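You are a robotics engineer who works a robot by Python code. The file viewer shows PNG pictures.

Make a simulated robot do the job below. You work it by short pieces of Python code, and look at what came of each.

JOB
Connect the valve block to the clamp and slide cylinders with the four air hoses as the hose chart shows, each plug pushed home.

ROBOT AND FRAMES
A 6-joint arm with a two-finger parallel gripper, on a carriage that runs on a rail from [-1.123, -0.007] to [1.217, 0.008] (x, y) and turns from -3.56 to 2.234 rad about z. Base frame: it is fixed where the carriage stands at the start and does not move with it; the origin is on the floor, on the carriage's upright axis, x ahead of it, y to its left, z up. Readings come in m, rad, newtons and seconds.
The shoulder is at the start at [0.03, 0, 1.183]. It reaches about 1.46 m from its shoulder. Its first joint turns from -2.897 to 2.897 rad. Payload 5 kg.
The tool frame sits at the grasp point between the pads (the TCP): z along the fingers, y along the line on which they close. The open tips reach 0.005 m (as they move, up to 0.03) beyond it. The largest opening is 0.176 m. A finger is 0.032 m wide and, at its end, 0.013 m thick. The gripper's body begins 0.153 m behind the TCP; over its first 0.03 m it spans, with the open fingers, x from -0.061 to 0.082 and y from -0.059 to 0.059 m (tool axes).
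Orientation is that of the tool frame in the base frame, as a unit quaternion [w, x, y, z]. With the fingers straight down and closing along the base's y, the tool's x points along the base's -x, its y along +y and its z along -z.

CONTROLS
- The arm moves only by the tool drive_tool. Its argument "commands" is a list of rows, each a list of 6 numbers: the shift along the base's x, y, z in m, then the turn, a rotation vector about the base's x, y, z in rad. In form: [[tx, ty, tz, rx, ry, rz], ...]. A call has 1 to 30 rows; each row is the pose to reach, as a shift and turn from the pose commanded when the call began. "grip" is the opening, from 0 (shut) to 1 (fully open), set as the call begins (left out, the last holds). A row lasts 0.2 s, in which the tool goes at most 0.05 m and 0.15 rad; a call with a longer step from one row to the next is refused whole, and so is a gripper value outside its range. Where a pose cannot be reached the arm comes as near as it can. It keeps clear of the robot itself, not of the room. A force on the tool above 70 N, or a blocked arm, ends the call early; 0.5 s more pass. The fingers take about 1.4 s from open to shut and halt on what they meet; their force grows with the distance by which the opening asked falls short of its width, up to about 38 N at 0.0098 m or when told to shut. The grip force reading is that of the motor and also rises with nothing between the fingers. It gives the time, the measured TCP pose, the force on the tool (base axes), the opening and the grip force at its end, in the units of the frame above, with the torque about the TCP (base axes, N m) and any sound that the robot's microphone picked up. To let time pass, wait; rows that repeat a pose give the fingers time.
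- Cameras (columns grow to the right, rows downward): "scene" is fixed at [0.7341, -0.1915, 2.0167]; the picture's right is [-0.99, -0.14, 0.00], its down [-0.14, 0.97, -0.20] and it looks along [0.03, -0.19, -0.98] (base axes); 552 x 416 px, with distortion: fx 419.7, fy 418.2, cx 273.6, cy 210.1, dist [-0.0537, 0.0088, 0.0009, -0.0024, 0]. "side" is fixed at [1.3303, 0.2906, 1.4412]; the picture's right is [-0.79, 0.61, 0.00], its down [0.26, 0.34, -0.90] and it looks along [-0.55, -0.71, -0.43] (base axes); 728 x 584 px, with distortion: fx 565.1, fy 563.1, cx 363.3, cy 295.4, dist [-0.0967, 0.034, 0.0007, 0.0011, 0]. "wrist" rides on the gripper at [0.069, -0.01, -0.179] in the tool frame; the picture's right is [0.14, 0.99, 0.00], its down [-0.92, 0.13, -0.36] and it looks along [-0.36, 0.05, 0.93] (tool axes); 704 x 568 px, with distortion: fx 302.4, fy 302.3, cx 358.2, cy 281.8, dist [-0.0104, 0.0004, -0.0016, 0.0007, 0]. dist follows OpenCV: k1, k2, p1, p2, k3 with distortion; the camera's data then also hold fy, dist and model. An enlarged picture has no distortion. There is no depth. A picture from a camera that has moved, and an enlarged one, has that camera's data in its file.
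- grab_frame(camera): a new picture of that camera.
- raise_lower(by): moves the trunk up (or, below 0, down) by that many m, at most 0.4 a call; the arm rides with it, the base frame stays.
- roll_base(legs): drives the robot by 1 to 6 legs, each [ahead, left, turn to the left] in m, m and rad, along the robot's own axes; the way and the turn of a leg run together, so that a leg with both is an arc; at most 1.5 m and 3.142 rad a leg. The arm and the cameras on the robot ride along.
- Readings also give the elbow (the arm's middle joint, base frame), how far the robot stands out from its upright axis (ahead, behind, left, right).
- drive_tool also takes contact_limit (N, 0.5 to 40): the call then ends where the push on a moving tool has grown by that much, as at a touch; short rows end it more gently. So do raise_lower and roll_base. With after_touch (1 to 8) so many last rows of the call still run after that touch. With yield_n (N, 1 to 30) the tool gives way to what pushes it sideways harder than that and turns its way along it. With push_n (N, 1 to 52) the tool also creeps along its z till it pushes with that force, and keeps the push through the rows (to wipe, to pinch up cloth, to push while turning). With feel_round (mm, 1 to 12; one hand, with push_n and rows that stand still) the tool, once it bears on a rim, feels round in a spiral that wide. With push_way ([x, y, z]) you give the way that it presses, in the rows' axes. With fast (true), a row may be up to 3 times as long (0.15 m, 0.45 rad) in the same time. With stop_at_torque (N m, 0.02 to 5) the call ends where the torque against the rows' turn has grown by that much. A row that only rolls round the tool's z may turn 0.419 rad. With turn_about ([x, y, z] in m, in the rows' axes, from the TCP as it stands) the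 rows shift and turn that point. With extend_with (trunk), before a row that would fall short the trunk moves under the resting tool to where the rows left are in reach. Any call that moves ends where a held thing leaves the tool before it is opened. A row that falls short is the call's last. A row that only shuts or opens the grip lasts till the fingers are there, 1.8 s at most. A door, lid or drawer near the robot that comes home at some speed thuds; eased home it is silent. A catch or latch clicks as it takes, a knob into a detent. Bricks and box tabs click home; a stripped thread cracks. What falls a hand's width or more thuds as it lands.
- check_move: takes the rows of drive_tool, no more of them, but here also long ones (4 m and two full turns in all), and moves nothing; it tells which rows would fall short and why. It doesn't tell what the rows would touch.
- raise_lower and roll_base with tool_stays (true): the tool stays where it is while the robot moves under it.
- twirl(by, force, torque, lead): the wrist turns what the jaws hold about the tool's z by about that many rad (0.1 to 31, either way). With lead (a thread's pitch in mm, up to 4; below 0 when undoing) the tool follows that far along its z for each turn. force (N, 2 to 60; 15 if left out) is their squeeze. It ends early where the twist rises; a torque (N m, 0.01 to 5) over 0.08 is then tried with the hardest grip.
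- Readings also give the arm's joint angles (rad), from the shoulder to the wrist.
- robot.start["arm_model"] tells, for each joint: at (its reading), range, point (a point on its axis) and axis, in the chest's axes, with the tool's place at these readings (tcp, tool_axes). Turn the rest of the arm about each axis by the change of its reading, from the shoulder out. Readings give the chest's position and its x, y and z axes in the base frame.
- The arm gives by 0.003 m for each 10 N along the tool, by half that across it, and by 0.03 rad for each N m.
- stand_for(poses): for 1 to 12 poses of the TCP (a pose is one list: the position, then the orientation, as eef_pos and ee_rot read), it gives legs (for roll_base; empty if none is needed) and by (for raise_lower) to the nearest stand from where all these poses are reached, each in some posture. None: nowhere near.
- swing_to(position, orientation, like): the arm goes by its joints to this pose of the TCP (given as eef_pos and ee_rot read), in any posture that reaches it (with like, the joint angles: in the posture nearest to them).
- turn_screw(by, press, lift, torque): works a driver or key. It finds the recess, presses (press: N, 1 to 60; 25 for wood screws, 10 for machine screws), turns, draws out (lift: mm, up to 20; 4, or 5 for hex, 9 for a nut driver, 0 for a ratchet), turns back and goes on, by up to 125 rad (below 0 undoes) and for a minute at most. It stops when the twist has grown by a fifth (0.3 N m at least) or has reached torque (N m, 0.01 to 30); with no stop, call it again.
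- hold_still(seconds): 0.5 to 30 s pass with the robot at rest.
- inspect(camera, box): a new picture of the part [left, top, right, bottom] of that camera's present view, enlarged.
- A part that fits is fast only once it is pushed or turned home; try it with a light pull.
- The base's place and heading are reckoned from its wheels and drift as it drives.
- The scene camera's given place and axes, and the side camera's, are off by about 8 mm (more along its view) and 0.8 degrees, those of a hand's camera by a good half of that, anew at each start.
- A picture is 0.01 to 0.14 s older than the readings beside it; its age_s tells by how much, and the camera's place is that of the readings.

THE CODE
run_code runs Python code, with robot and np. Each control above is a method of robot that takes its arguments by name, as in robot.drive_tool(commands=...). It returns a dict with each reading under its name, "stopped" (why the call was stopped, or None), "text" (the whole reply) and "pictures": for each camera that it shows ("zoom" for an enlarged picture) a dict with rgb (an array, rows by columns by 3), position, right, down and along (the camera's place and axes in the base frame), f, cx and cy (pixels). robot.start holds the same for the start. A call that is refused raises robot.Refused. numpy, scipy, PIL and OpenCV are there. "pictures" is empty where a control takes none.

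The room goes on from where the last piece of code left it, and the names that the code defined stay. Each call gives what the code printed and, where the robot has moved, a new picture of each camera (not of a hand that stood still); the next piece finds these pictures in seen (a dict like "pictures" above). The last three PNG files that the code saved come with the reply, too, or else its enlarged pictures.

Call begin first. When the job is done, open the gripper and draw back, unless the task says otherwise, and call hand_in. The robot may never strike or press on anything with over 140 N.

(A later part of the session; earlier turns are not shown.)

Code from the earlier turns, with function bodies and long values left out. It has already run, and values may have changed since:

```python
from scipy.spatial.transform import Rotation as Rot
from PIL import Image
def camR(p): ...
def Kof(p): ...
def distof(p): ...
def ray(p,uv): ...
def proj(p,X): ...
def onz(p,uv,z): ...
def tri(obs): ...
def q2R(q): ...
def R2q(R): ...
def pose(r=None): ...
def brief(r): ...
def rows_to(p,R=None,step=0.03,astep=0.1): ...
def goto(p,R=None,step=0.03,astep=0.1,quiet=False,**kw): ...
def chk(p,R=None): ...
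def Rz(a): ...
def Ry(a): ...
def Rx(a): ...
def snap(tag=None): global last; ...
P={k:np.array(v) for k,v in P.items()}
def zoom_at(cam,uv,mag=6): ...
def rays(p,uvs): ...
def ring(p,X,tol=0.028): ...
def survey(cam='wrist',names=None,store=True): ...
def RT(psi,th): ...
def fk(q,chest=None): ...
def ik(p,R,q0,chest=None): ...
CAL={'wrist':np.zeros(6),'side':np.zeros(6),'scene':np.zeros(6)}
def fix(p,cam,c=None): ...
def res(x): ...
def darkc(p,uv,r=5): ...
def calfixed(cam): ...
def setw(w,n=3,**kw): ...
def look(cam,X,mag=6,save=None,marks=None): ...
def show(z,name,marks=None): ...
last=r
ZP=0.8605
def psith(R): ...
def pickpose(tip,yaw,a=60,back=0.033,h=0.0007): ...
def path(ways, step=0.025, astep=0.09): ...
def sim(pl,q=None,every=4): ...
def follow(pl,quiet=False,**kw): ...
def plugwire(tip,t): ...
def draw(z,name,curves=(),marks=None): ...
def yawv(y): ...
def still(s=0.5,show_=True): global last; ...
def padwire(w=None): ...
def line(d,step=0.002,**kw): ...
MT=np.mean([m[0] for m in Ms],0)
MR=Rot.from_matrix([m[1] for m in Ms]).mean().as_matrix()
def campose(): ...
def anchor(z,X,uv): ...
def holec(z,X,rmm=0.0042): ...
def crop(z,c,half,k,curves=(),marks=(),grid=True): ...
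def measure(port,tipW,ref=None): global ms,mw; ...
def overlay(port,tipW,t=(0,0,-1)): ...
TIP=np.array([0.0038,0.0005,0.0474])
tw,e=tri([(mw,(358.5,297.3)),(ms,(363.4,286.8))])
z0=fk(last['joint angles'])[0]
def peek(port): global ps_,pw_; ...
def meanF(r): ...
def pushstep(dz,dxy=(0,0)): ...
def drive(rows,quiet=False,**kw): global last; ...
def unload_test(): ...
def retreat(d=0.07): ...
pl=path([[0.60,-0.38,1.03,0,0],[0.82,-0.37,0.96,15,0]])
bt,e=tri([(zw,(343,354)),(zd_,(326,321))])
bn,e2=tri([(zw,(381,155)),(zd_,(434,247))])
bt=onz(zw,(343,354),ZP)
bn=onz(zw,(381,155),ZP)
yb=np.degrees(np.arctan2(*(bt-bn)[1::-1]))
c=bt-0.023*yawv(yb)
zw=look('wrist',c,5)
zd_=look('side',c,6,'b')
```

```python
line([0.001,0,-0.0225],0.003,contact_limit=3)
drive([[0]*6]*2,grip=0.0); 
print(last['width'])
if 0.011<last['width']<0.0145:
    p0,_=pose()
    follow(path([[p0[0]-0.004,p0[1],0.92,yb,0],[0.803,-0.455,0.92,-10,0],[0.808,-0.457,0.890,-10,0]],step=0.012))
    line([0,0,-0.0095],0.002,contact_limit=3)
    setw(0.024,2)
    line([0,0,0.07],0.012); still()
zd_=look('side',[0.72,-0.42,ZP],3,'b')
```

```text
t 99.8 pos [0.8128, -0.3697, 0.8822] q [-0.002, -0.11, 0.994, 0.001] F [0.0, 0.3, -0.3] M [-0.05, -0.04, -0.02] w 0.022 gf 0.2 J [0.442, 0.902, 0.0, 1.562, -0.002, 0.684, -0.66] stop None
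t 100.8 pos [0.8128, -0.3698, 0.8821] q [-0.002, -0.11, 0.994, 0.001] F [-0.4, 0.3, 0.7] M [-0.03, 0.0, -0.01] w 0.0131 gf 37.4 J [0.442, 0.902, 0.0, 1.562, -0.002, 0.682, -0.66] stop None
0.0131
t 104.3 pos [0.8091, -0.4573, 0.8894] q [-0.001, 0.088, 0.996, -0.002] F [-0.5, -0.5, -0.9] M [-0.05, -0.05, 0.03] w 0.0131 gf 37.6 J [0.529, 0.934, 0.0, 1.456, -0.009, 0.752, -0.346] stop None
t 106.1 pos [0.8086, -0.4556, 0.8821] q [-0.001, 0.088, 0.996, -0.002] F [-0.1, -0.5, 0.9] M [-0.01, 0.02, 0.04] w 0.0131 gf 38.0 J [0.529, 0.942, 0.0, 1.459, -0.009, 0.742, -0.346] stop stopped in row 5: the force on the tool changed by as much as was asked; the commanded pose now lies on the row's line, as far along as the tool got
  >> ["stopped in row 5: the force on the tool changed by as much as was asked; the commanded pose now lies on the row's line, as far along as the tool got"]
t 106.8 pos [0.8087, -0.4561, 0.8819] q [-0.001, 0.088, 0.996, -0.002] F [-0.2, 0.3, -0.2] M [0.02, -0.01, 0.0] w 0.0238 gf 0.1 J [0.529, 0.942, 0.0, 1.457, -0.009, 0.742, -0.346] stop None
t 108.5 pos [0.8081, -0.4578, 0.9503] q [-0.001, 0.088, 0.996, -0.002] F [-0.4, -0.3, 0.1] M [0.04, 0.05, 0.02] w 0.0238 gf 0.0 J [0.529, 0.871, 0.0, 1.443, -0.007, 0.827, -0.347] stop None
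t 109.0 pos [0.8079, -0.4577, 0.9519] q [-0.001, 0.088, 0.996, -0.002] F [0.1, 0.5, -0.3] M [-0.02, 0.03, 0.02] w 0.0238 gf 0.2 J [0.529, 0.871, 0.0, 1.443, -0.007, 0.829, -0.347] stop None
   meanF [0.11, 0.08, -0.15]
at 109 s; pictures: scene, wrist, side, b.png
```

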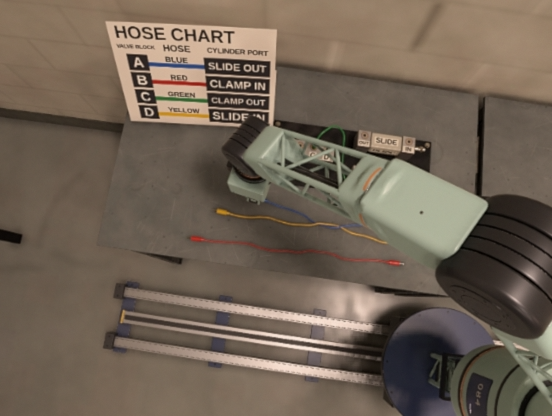

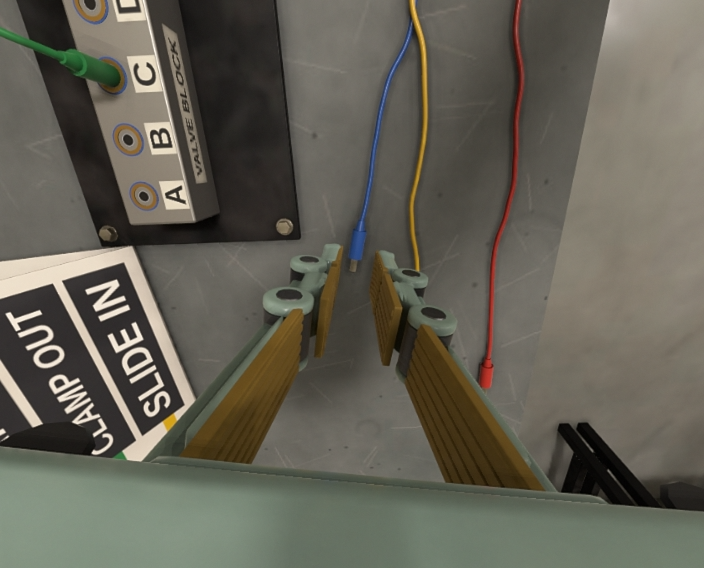

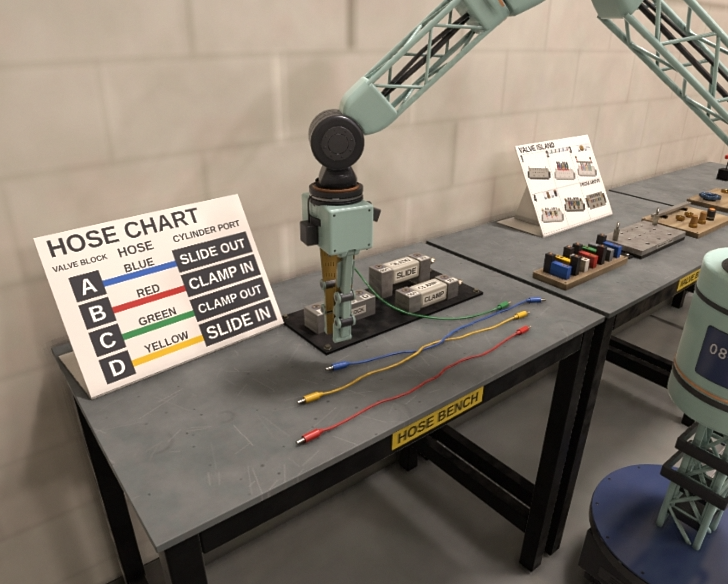

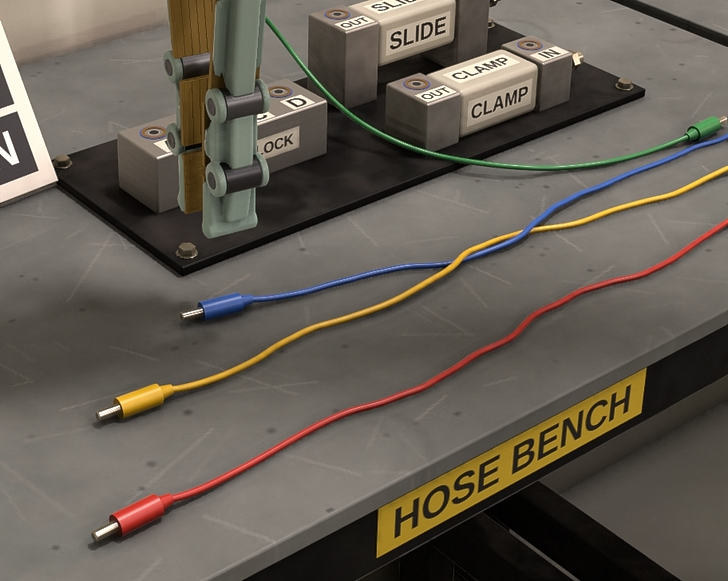

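```python
def inhand(z=None,a=60):
    # wanted plug place in the hand, in the frame of a (corrected) wrist picture
    R=camR(z)@Rot.from_rotvec(CAL['wrist'][3:]).as_matrix().T; o=np.array(z['position'])-R@CAL['wrist'][:3]
    Rt=R@MR.T; pt=o-Rt@MT
    return pt+Rt@TIP, Rt@np.array([np.cos(np.radians(a)),0,np.sin(np.radians(a))]),pt,Rt
def pickview(side=True):
    global zw,zd_
    p0,R0=pose(); c=p0+R0@[0,0,0.033]
    zw=look('wrist',c,6); tp,t,_,_=inhand(zw); draw(zw,'a',plugwire(tp,t))
    if side: zd_=look('side',c,6,'b')
def touch(maxd=0.016):
    r=line([0,0,-maxd],0.001,contact_limit=2.5,quiet=True); still(show_=False); print('touch',bool(r['stopped']),last['eef_pos'],meanF(last))
tip=np.array([0.932,-0.4034,ZP]); yaw=-2.4
pp,Rp,psi=pickpose(tip,yaw); pp=pp+[-0.001,0.0005,0]
pl=path([[0.84,-0.41,1.0,-10,0],[0.86,-0.40,1.0,-180,0],[*(pp+[0,0,0.06]),psi,60],[*(pp+[0,0,0.010]),psi,60]],astep=0.08); ok,_,_=sim(pl,every=0)
if ok:
    follow(pl,grip=0.028/0.176); still(); pickview()
```

```text
ok True max step 0.44 end [0.6015 0.9755 0.     1.9964 2.518  0.9061 0.1141]
t 121.6 pos [0.8845, -0.4, 0.8912] q [0.014, 0.865, -0.017, 0.501] F [-0.5, -1.1, 1.4] M [0.0, -0.03, 0.01] w 0.0275 gf 0.0 J [0.602, 0.974, 0.0, 1.998, 2.525, 0.909, 0.105] stop None
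t 122.1 pos [0.8842, -0.4023, 0.8907] q [0.014, 0.866, -0.017, 0.5] F [1.0, 0.2, 0.4] M [0.01, 0.03, 0.0] w 0.0275 gf 0.1 J [0.6, 0.974, 0.0, 1.998, 2.525, 0.908, 0.105] stop None
   meanF [-0.23, 0.16, -0.01]
at 122 s; pictures: scene, wrist, side, a.png, b.png
```

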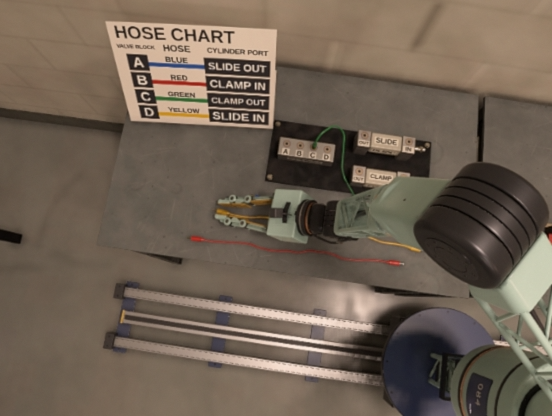

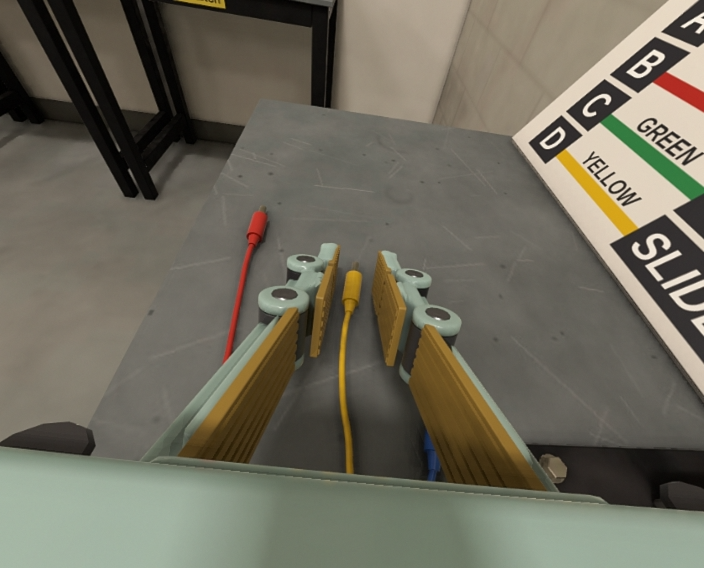

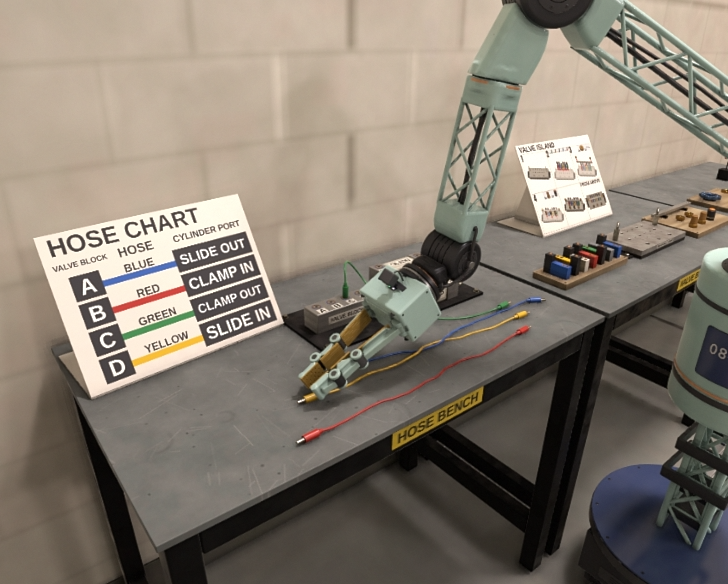

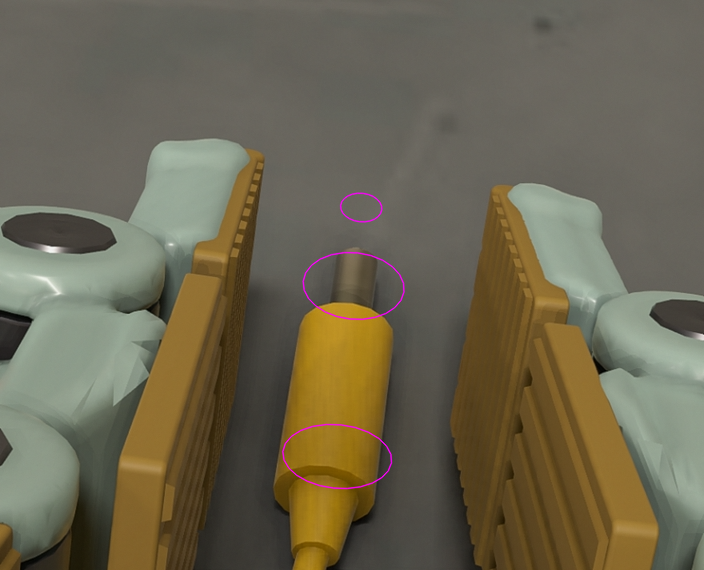

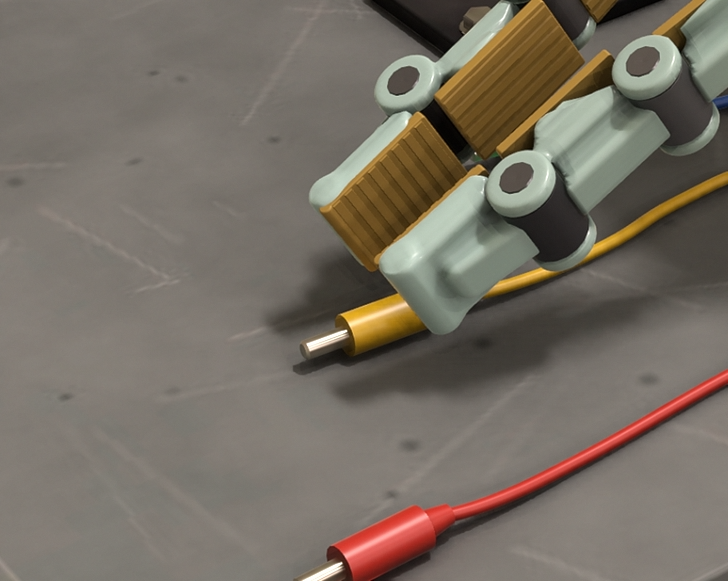

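```python
touch(0.018); pickview(False)
```

```text
>> ["stopped in row 16: the force on the tool changed by as much as was asked; the commanded pose now lies on the row's line, as far along as the tool got"]
touch True [0.8833, -0.4025, 0.878] [-0.32 -0.29  0.57]
at 126 s; pictures: scene, wrist, side, a.png
```

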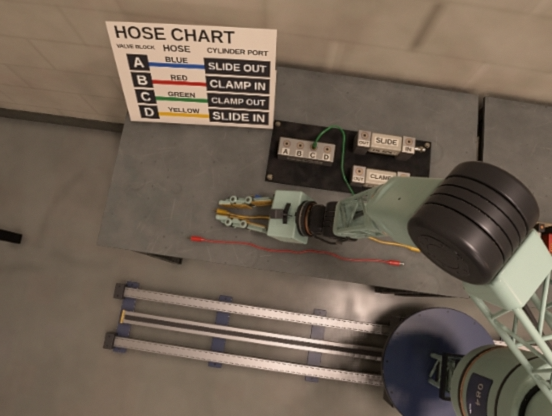

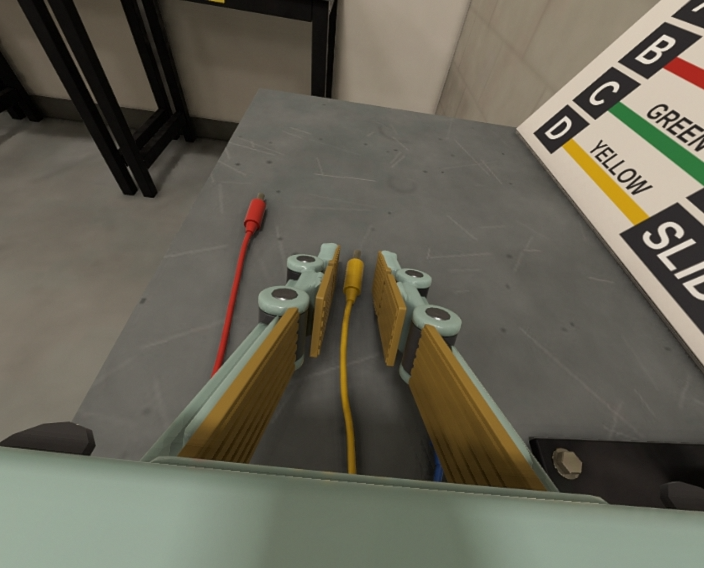

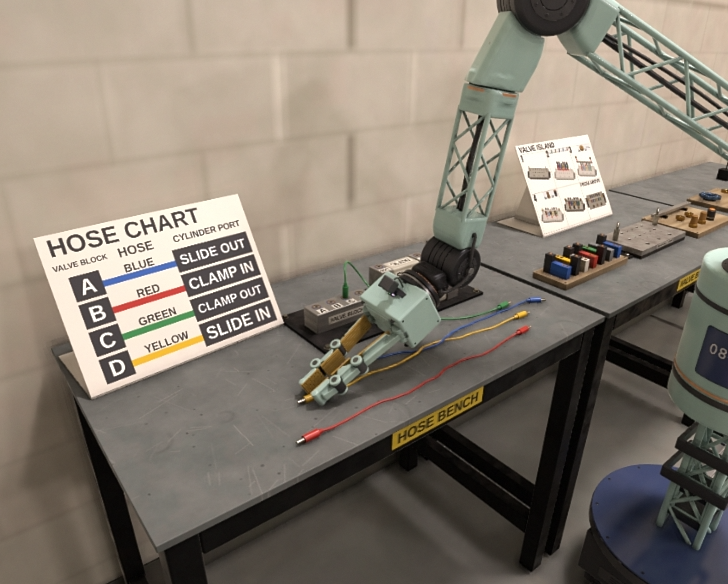

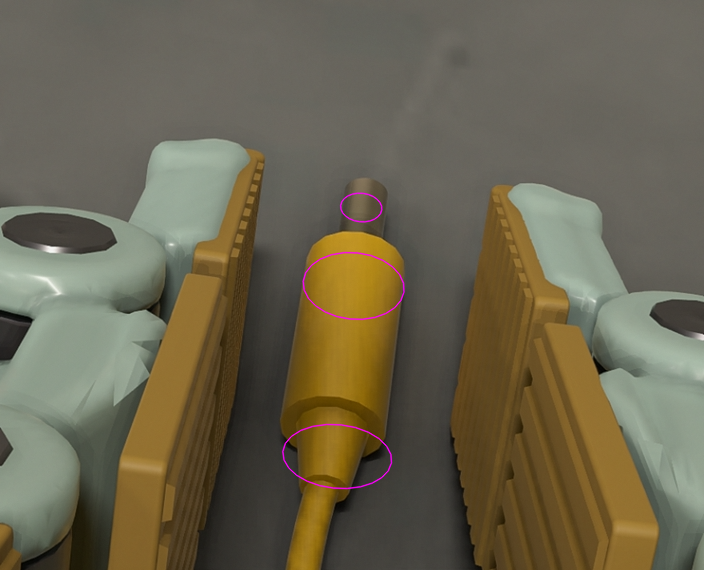

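```python
def grasp(fw,lat=0.0,up=0.0005):
    p0,R0=pose(); t=R0[:,2].copy(); t[2]=0; t/=np.linalg.norm(t)
    d=t*fw+R0[:,1]*lat+[0,0,up]
    drive([np.r_[d,0,0,0]]*2,quiet=True); drive([[0]*6]*3,grip=0.0)
    ok=0.0115<last['width']<0.0140
    if ok: line([0,0,0.03],0.006,quiet=True); still(show_=False)
    print('held',ok,last['width']); return ok
def hoverpose(port,h,psi=-90,th=-30): return P[port]+[0,0,h]-RT(psi,th)@TIP
if grasp(0.0017):
    pickview(False); Image.open('a.png').save('c.png')
    ph=hoverpose('D',0.04)
    pl=path([[0.865,-0.405,0.97,psi,60],[0.82,-0.42,1.0,-170,45],[0.71,-0.47,1.02,-130,0],[ph[0],-0.54,1.01,-90,-30],[*ph,-90,-30]],astep=0.07); ok,_,_=sim(pl,every=0)
    if ok: follow(pl); still()
    c=P['D']+[0,0,0.03]
    zw=look('wrist',c,3,'a'); zd_=look('side',c,4,'b')
```

```text
t 127.9 pos [0.8855, -0.4032, 0.8795] q [0.012, 0.866, -0.017, 0.5] F [-0.1, 1.0, 0.4] M [-0.03, 0.03, -0.04] w 0.0131 gf 37.5 J [0.6, 0.995, 0.0, 1.988, 2.529, 0.915, 0.098] stop None
held True 0.0131
ok True max step 0.17 end [ 0.6114  0.7045  0.      1.8738 -1.078   0.4833  1.916 ]
t 138.7 pos [0.6384, -0.593, 0.9917] q [0.186, 0.684, 0.681, -0.183] F [-0.8, 0.6, 0.0] M [0.0, -0.08, 0.02] w 0.0131 gf 37.5 J [0.611, 0.7, 0.0, 1.878, -1.087, 0.482, 1.929] stop None
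t 139.2 pos [0.6385, -0.5929, 0.9916] q [0.186, 0.683, 0.682, -0.184] F [-0.2, 0.3, -1.6] M [-0.03, -0.01, 0.01] w 0.0131 gf 37.6 J [0.611, 0.7, 0.0, 1.88, -1.094, 0.483, 1.934] stop None
   meanF [0.12, -0.07, 0.15]
at 139 s; pictures: scene, wrist, side, c.png, a.png, b.png
```

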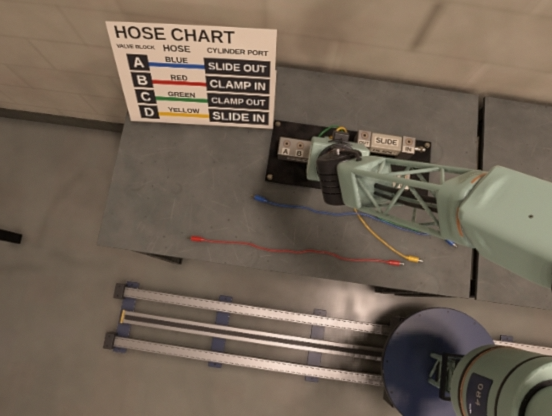

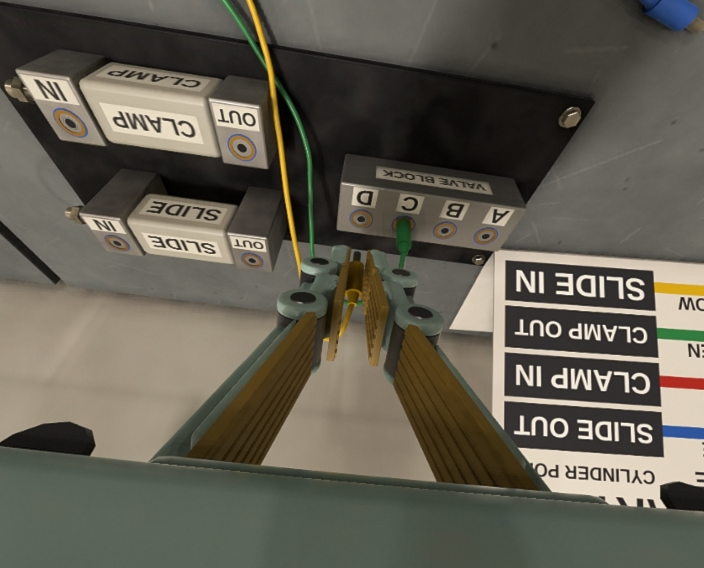

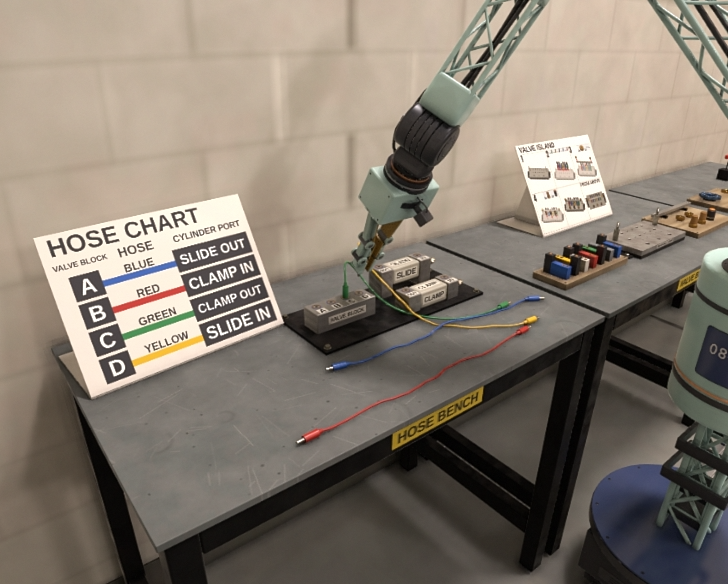

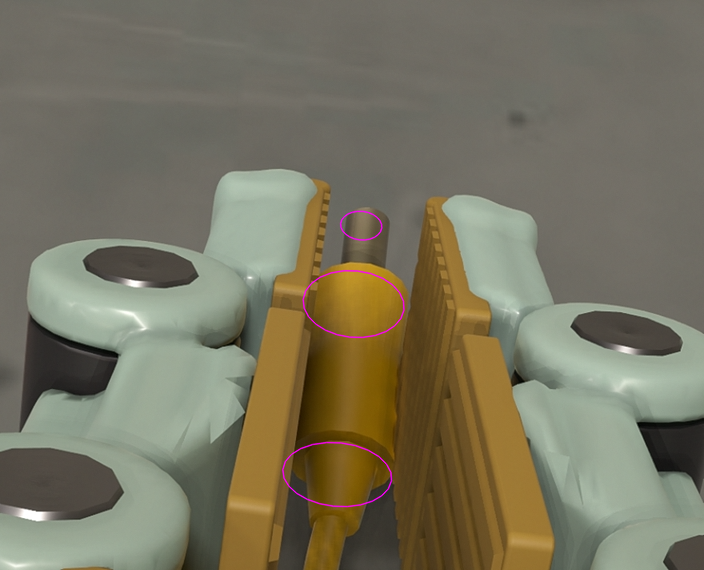

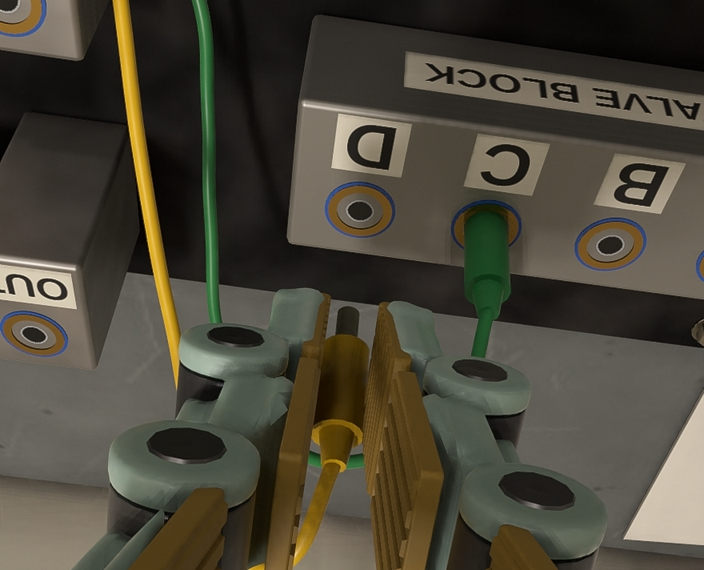

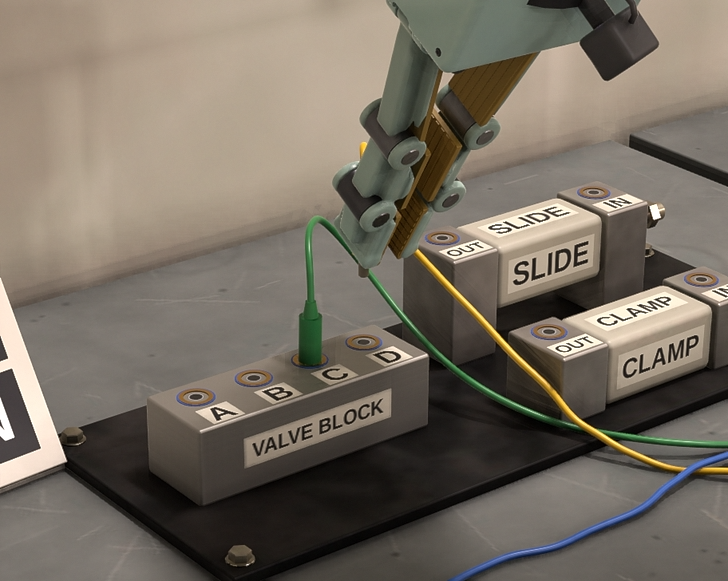

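```python
def approach(port,h,measure_=True):
    global tw
    p0,R0=campose(); cur=p0+R0@TIP; d=P[port]+[0,0,h]-cur
    line(d,0.006,contact_limit=4,quiet=True); still()
    p0,R0=campose(); tw=p0+R0@TIP
    if measure_: measure(port,tw); overlay(port,tw); print(tw-P[port])
approach('D',0.011)
```

```text
t 141.3 pos [0.6398, -0.5956, 0.9608] q [0.186, 0.683, 0.682, -0.184] F [1.1, 0.8, -0.2] M [0.01, 0.02, -0.01] w 0.0131 gf 37.7 J [0.609, 0.742, 0.0, 1.883, -1.171, 0.464, 2.023] stop None
   meanF [0.08, 0.18, 0.29]
hole px off [ 5.0562 -0.7223] [-0.0526 -4.8833]
[ 0.0014 -0.0022  0.0101]
at 141 s; pictures: scene, wrist, side, a.png, b.png
```

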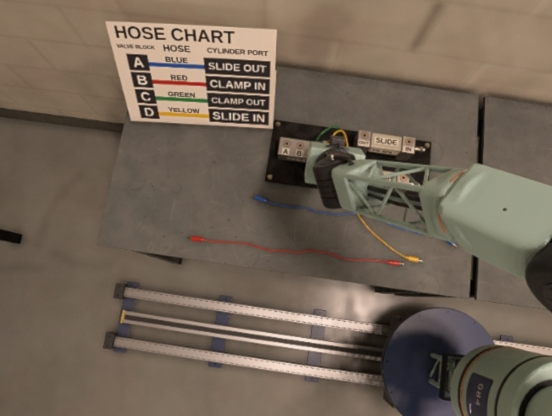

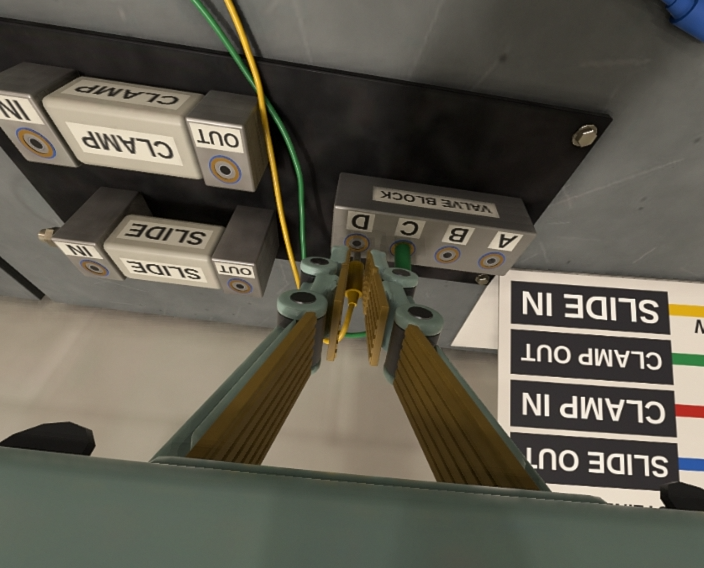

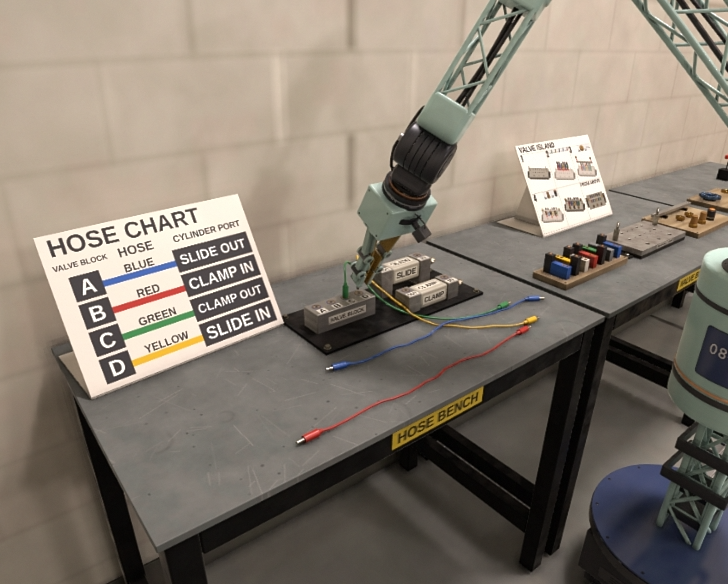

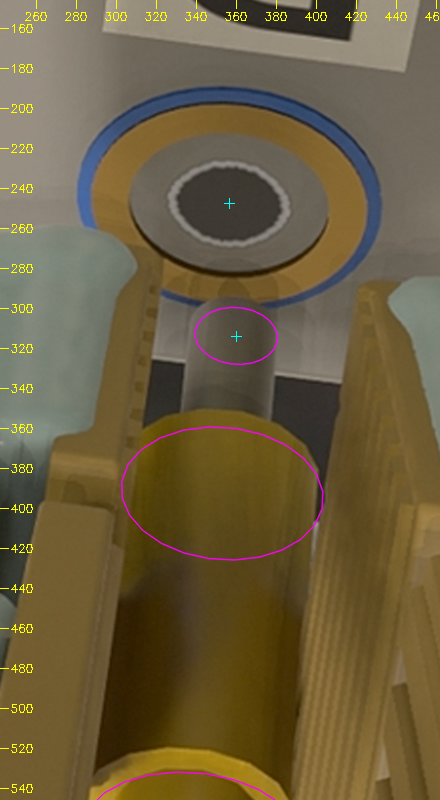

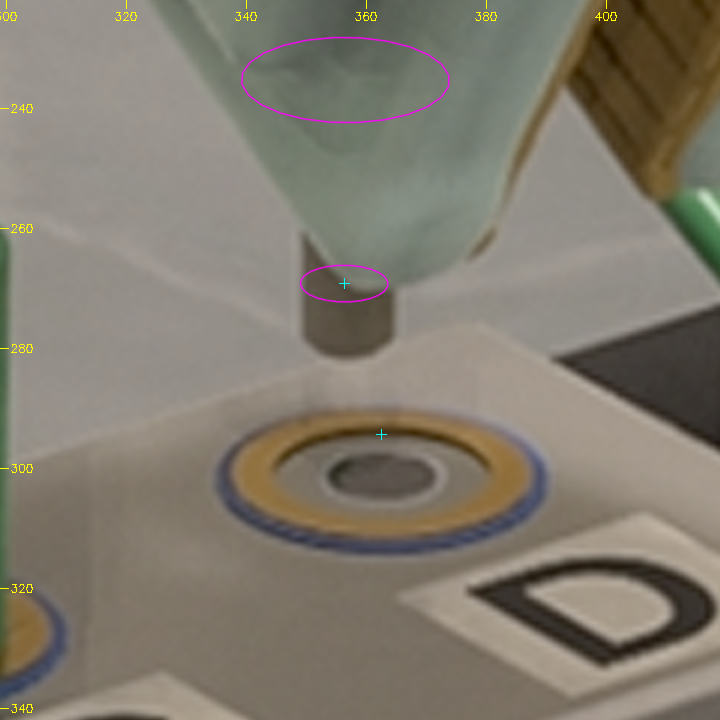

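```python
SOFF={k:np.array([0,2.3]) for k in P}
def measure(port,tipW,ref=None):
    global mw,ms
    X=P[port]; c=(X+tipW)/2
    mw=look('wrist',c,6); ms=look('side',c,6)
    a=holec(mw,X); b=proj(ms,X)[0]+SOFF[port]; print('hole px off',a-proj(mw,X)[0])
    mw=anchor(mw,X,a); ms=anchor(ms,X,b)
def correct(port,uw,us,h=0.004,hs=None,hw=None):
    global tw,ms,mw
    if hs is not None:
        SOFF[port]=SOFF[port]+np.array(hs)-proj(ms,P[port])[0]; ms=anchor(ms,P[port],hs)
    if hw is not None: mw=anchor(mw,P[port],hw)
    tw,e=tri([(mw,uw),(ms,us)]); off=tw-P[port]; print('off',off,e)
    d=np.array([-off[0],-off[1],0 if h is None else h-off[2]])
    n=max(2,int(np.ceil(np.linalg.norm(d)/0.003)))
    drive([np.r_[d*min(1,(i+1)/n),0,0,0] for i in range(n+1)],quiet=True); still(show_=False)
    tw=tw+d; measure(port,tw); overlay(port,tw)
correct('D',(358.5,308.5),(357,278.7),0.0045,hs=(362.6,301.3)); SOFF['D']=np.array([0,2.3])
measure('D',tw); overlay('D',tw)
```

```text
off [ 0.0011 -0.0022  0.009 ] [0.0001, 0.0001]
hole px off [10.0665 -6.9912]
hole px off [ 9.9377 -6.707 ]
at 143 s; pictures: scene, wrist, side, a.png, b.png
```

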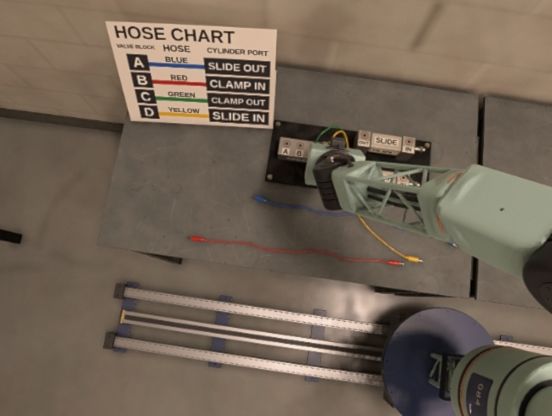

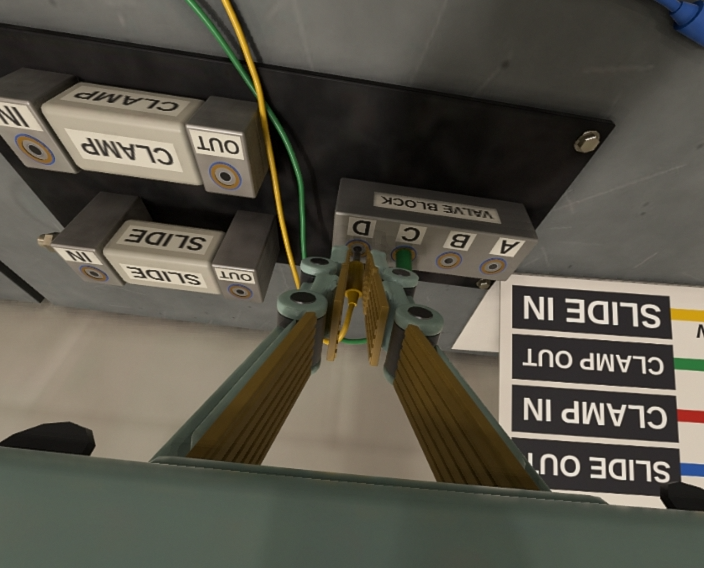

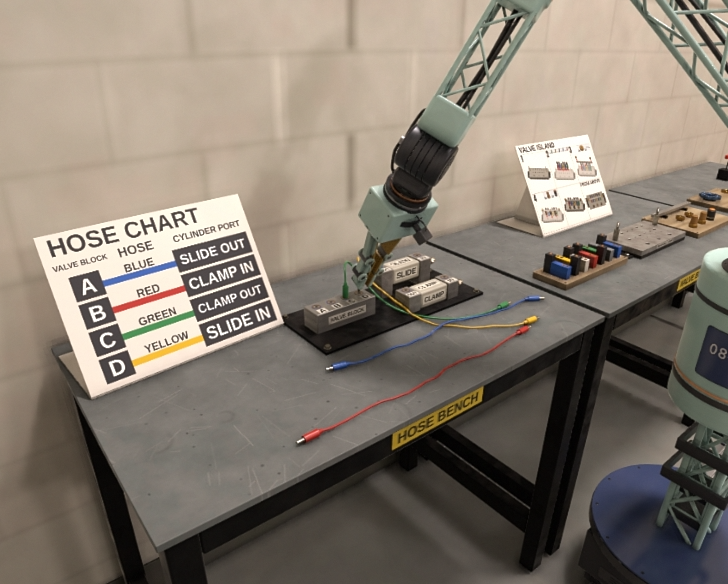

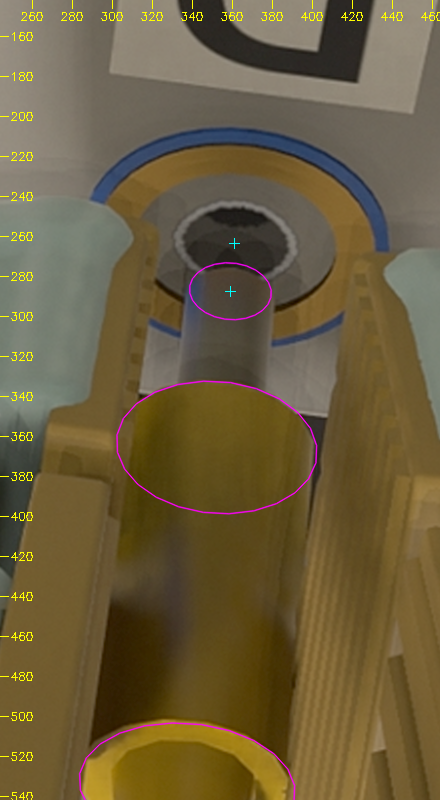

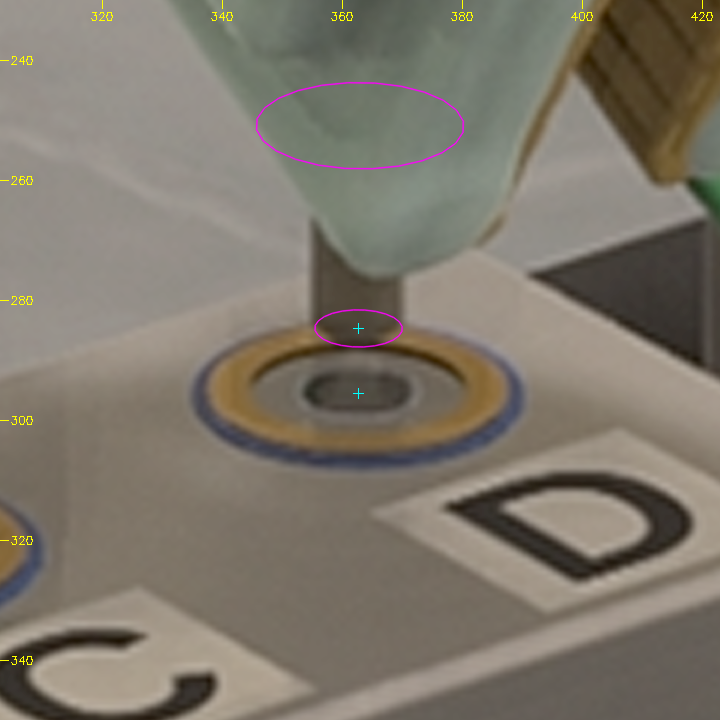

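```python
def insert(port,h,dxy=(0,0)):
    global z0
    z0=fk(last['joint angles'])[0]; e0=last['eef_pos'][2]
    r=line([dxy[0],dxy[1],-(h+0.005)],0.001,contact_limit=6,quiet=True); still(show_=False)
    dep=z0[2]-fk(last['joint angles'])[0][2]-h; print('first depth',round(dep*1000,1),meanF(last))
    if dep<0.002: print('not entered'); peek(port); return False
    snap='snap' in r['text']
    for i in range(18):
        F=pushstep(-0.002 if not snap else -0.0015); snap|='snap' in last['text']
        if (snap and F[2]>17) or F[2]>24 or np.linalg.norm(F[:2])>9: break
    dep=z0[2]-fk(last['joint angles'])[0][2]-h; print('snap',snap,'depth',round(dep*1000,1))
    peek(port); return snap
okD=insert('D',0.0045,(0,0.0002))
```

```text
first depth 4.3 [ 0.49 -0.31  2.7 ]
  d [ -1.0589   0.6366 -10.278 ] eef [0.6389, -0.5901, 0.9449] F [ 0.24 -2.06  3.88] M [-0.18, -0.09, 0.08] w 0.0131
  d [ -0.7297   1.0753 -11.9872] eef [0.6382, -0.5906, 0.9438] F [ 0.23 -0.69  2.77] M [-0.3, -0.16, 0.08] w 0.0131
  d [ -0.5332   1.3998 -13.7707] eef [0.6397, -0.5917, 0.942] F [-0.36 -1.57  5.39] M [-0.39, -0.1, 0.05] w 0.0131
  d [  0.223    1.7174 -14.563 ] eef [0.6404, -0.5903, 0.9427] F [-0.29 -1.19  8.58] M [-0.22, 0.05, -0.04] w 0.0131
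  d [ -0.5533   1.5084 -18.0429] eef [0.6396, -0.5891, 0.9402] F [-1.38 -0.19 10.06] M [-0.32, -0.01, -0.04] w 0.0131
  >> ['heard: snap']
  d [  0.4572   0.8761 -19.2338] eef [0.6398, -0.5907, 0.9386] F [-1.44 -1.11  9.78] M [0.04, 0.27, -0.15] w 0.0131
  d [  0.012    1.0905 -21.5065] eef [0.6384, -0.5916, 0.9373] F [-0.52 -0.84  9.14] M [-0.49, -0.2, 0.12] w 0.0131
  d [ -0.4353   0.8442 -22.2857] eef [0.6382, -0.5917, 0.9371] F [ 0.68 -0.83 11.12] M [0.07, 0.23, -0.12] w 0.0131
  d [  0.5947   1.2509 -22.0467] eef [0.6383, -0.592, 0.9371] F [ 1.7  -0.89 13.88] M [-0.48, -0.19, 0.13] w 0.0131
  d [ -0.4591   1.2177 -22.3904] eef [0.6398, -0.592, 0.9367] F [-0.62 -1.13 15.87] M [-0.19, 0.16, -0.04] w 0.0131
  d [ -0.5248   1.1368 -23.1005] eef [0.64, -0.5918, 0.9364] F [-1.82 -0.76 21.05] M [-0.45, 0.09, 0.02] w 0.0131
snap True depth 18.6
at 156 s; pictures: scene, wrist, side, a.png, b.png
```

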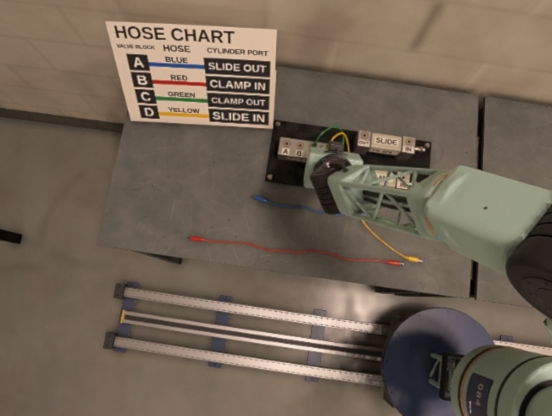

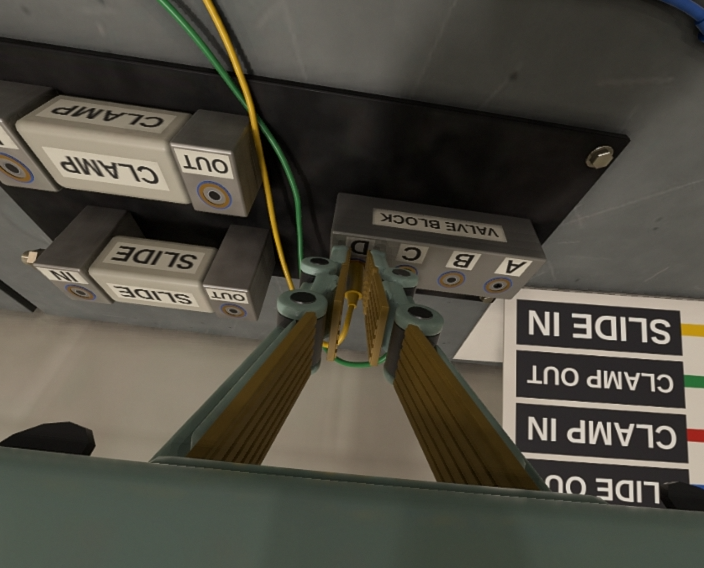

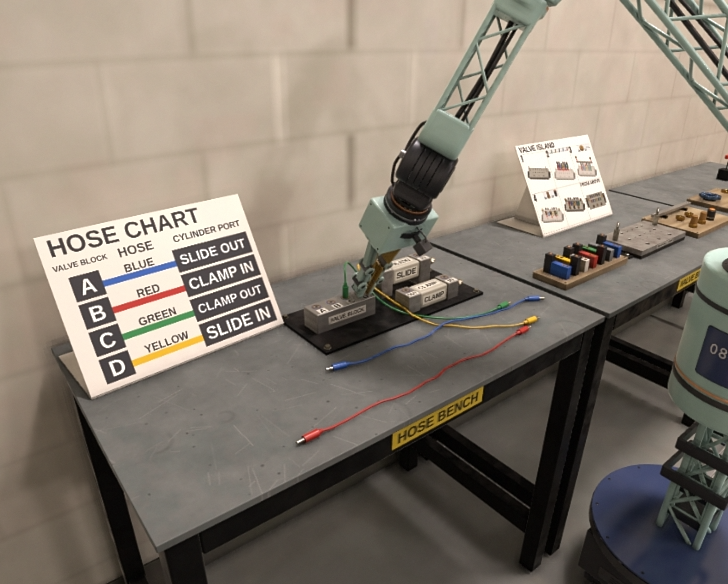

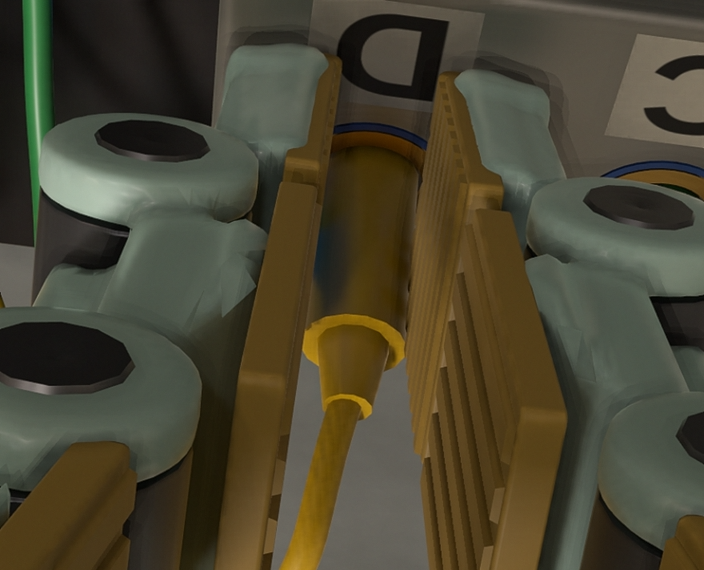

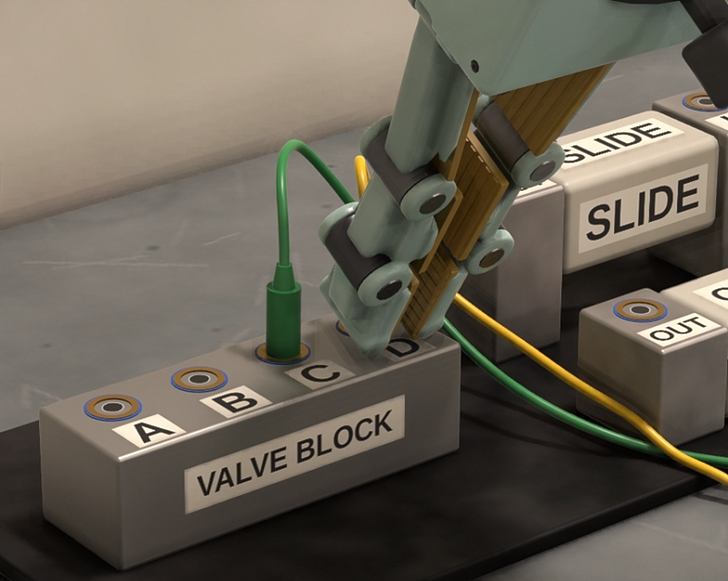

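```python
def release(port):
    unload_test(); setw(0.023,3,quiet=True); retreat(0.09); still(); peek(port)
release('D')
pl=path([[0.70,-0.47,1.05,-110,-10],[0.80,-0.44,1.0,-180,0]]); ok,_,_=sim(pl,every=0)
if ok: follow(pl,grip=0.05/0.176); still()
zw=look('wrist',[0.80,-0.455,ZP],4,'a'); zd_=look('side',[0.79,-0.455,ZP],6,'c')
```

```text
d [ -0.0073   1.378  -22.3087] eef [0.64, -0.5922, 0.9367] F [ 0.8  -0.94 11.61] M [-0.55, -0.14, 0.12] w 0.0131
  d [  0.4327   0.6838 -20.2275] eef [0.6401, -0.5924, 0.9369] F [-0.2  -0.77  2.13] M [0.26, 0.28, -0.14] w 0.0131
  d [ -1.2038   1.4685 -21.242 ] eef [0.6393, -0.5918, 0.9367] F [ 1.52 -1.19 -1.14] M [-0.02, 0.0, 0.06] w 0.0131
  d [ -0.1615   0.7126 -18.9895] eef [0.6397, -0.5917, 0.9372] F [ 2.4  -2.78 -0.98] M [0.11, 0.09, -0.04] w 0.0131
  d [  0.2397   2.391  -19.6758] eef [0.6397, -0.5913, 0.9366] F [ 1.6  -3.34 -1.84] M [-0.03, -0.03, 0.04] w 0.0131
  d [  0.0155   1.3449 -18.815 ] eef [0.6389, -0.5906, 0.9373] F [ 2.11 -1.08 -0.65] M [0.13, 0.02, 0.01] w 0.0131
  d [  0.1596   1.7136 -19.6757] eef [0.6388, -0.5908, 0.9374] F [ 2.04 -0.58 -2.56] M [-0.28, -0.33, 0.16] w 0.0131
pull [ 2.04 -0.58 -2.56]
  d [  0.1068   1.8279 -19.6534] eef [0.6381, -0.5899, 0.9362] F [ 0.55  0.52 -2.24] M [-0.05, -0.14, 0.09] w 0.0131
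t 169.1 pos [0.6378, -0.545, 1.0161] q [0.187, 0.682, 0.683, -0.183] F [0.0, 0.4, -0.7] M [-0.01, 0.03, 0.0] w 0.0237 gf 0.2 J [0.555, 0.644, 0.0, 1.937, -1.077, 0.506, 1.965] stop None
t 169.6 pos [0.6378, -0.545, 1.0163] q [0.186, 0.682, 0.683, -0.183] F [0.3, -0.3, -0.7] M [0.01, 0.03, 0.0] w 0.0237 gf 0.0 J [0.555, 0.646, 0.0, 1.936, -1.073, 0.508, 1.962] stop None
   meanF [0.36, -0.28, -0.07]
ok True max step 0.2 end [0.5187 0.8049 0.     1.4724 0.0001 0.8643 2.6228]
t 174.2 pos [0.8, -0.4394, 1.0] q [-0.001, 1.0, 0.0, 0.001] F [-0.2, 0.0, -0.5] M [-0.02, 0.04, 0.0] w 0.0498 gf 0.1 J [0.52, 0.805, 0.0, 1.473, 0.003, 0.864, 2.62] stop None
t 174.7 pos [0.7999, -0.4394, 1.0001] q [-0.001, 1.0, 0.001, 0.002] F [0.1, 0.5, 0.0] M [-0.02, -0.01, 0.01] w 0.0498 gf 0.1 J [0.52, 0.805, 0.0, 1.473, 0.005, 0.862, 2.618] stop None
   meanF [0.21, -0.01, -0.19]
at 175 s; pictures: scene, wrist, side, b.png, a.png, c.png
```

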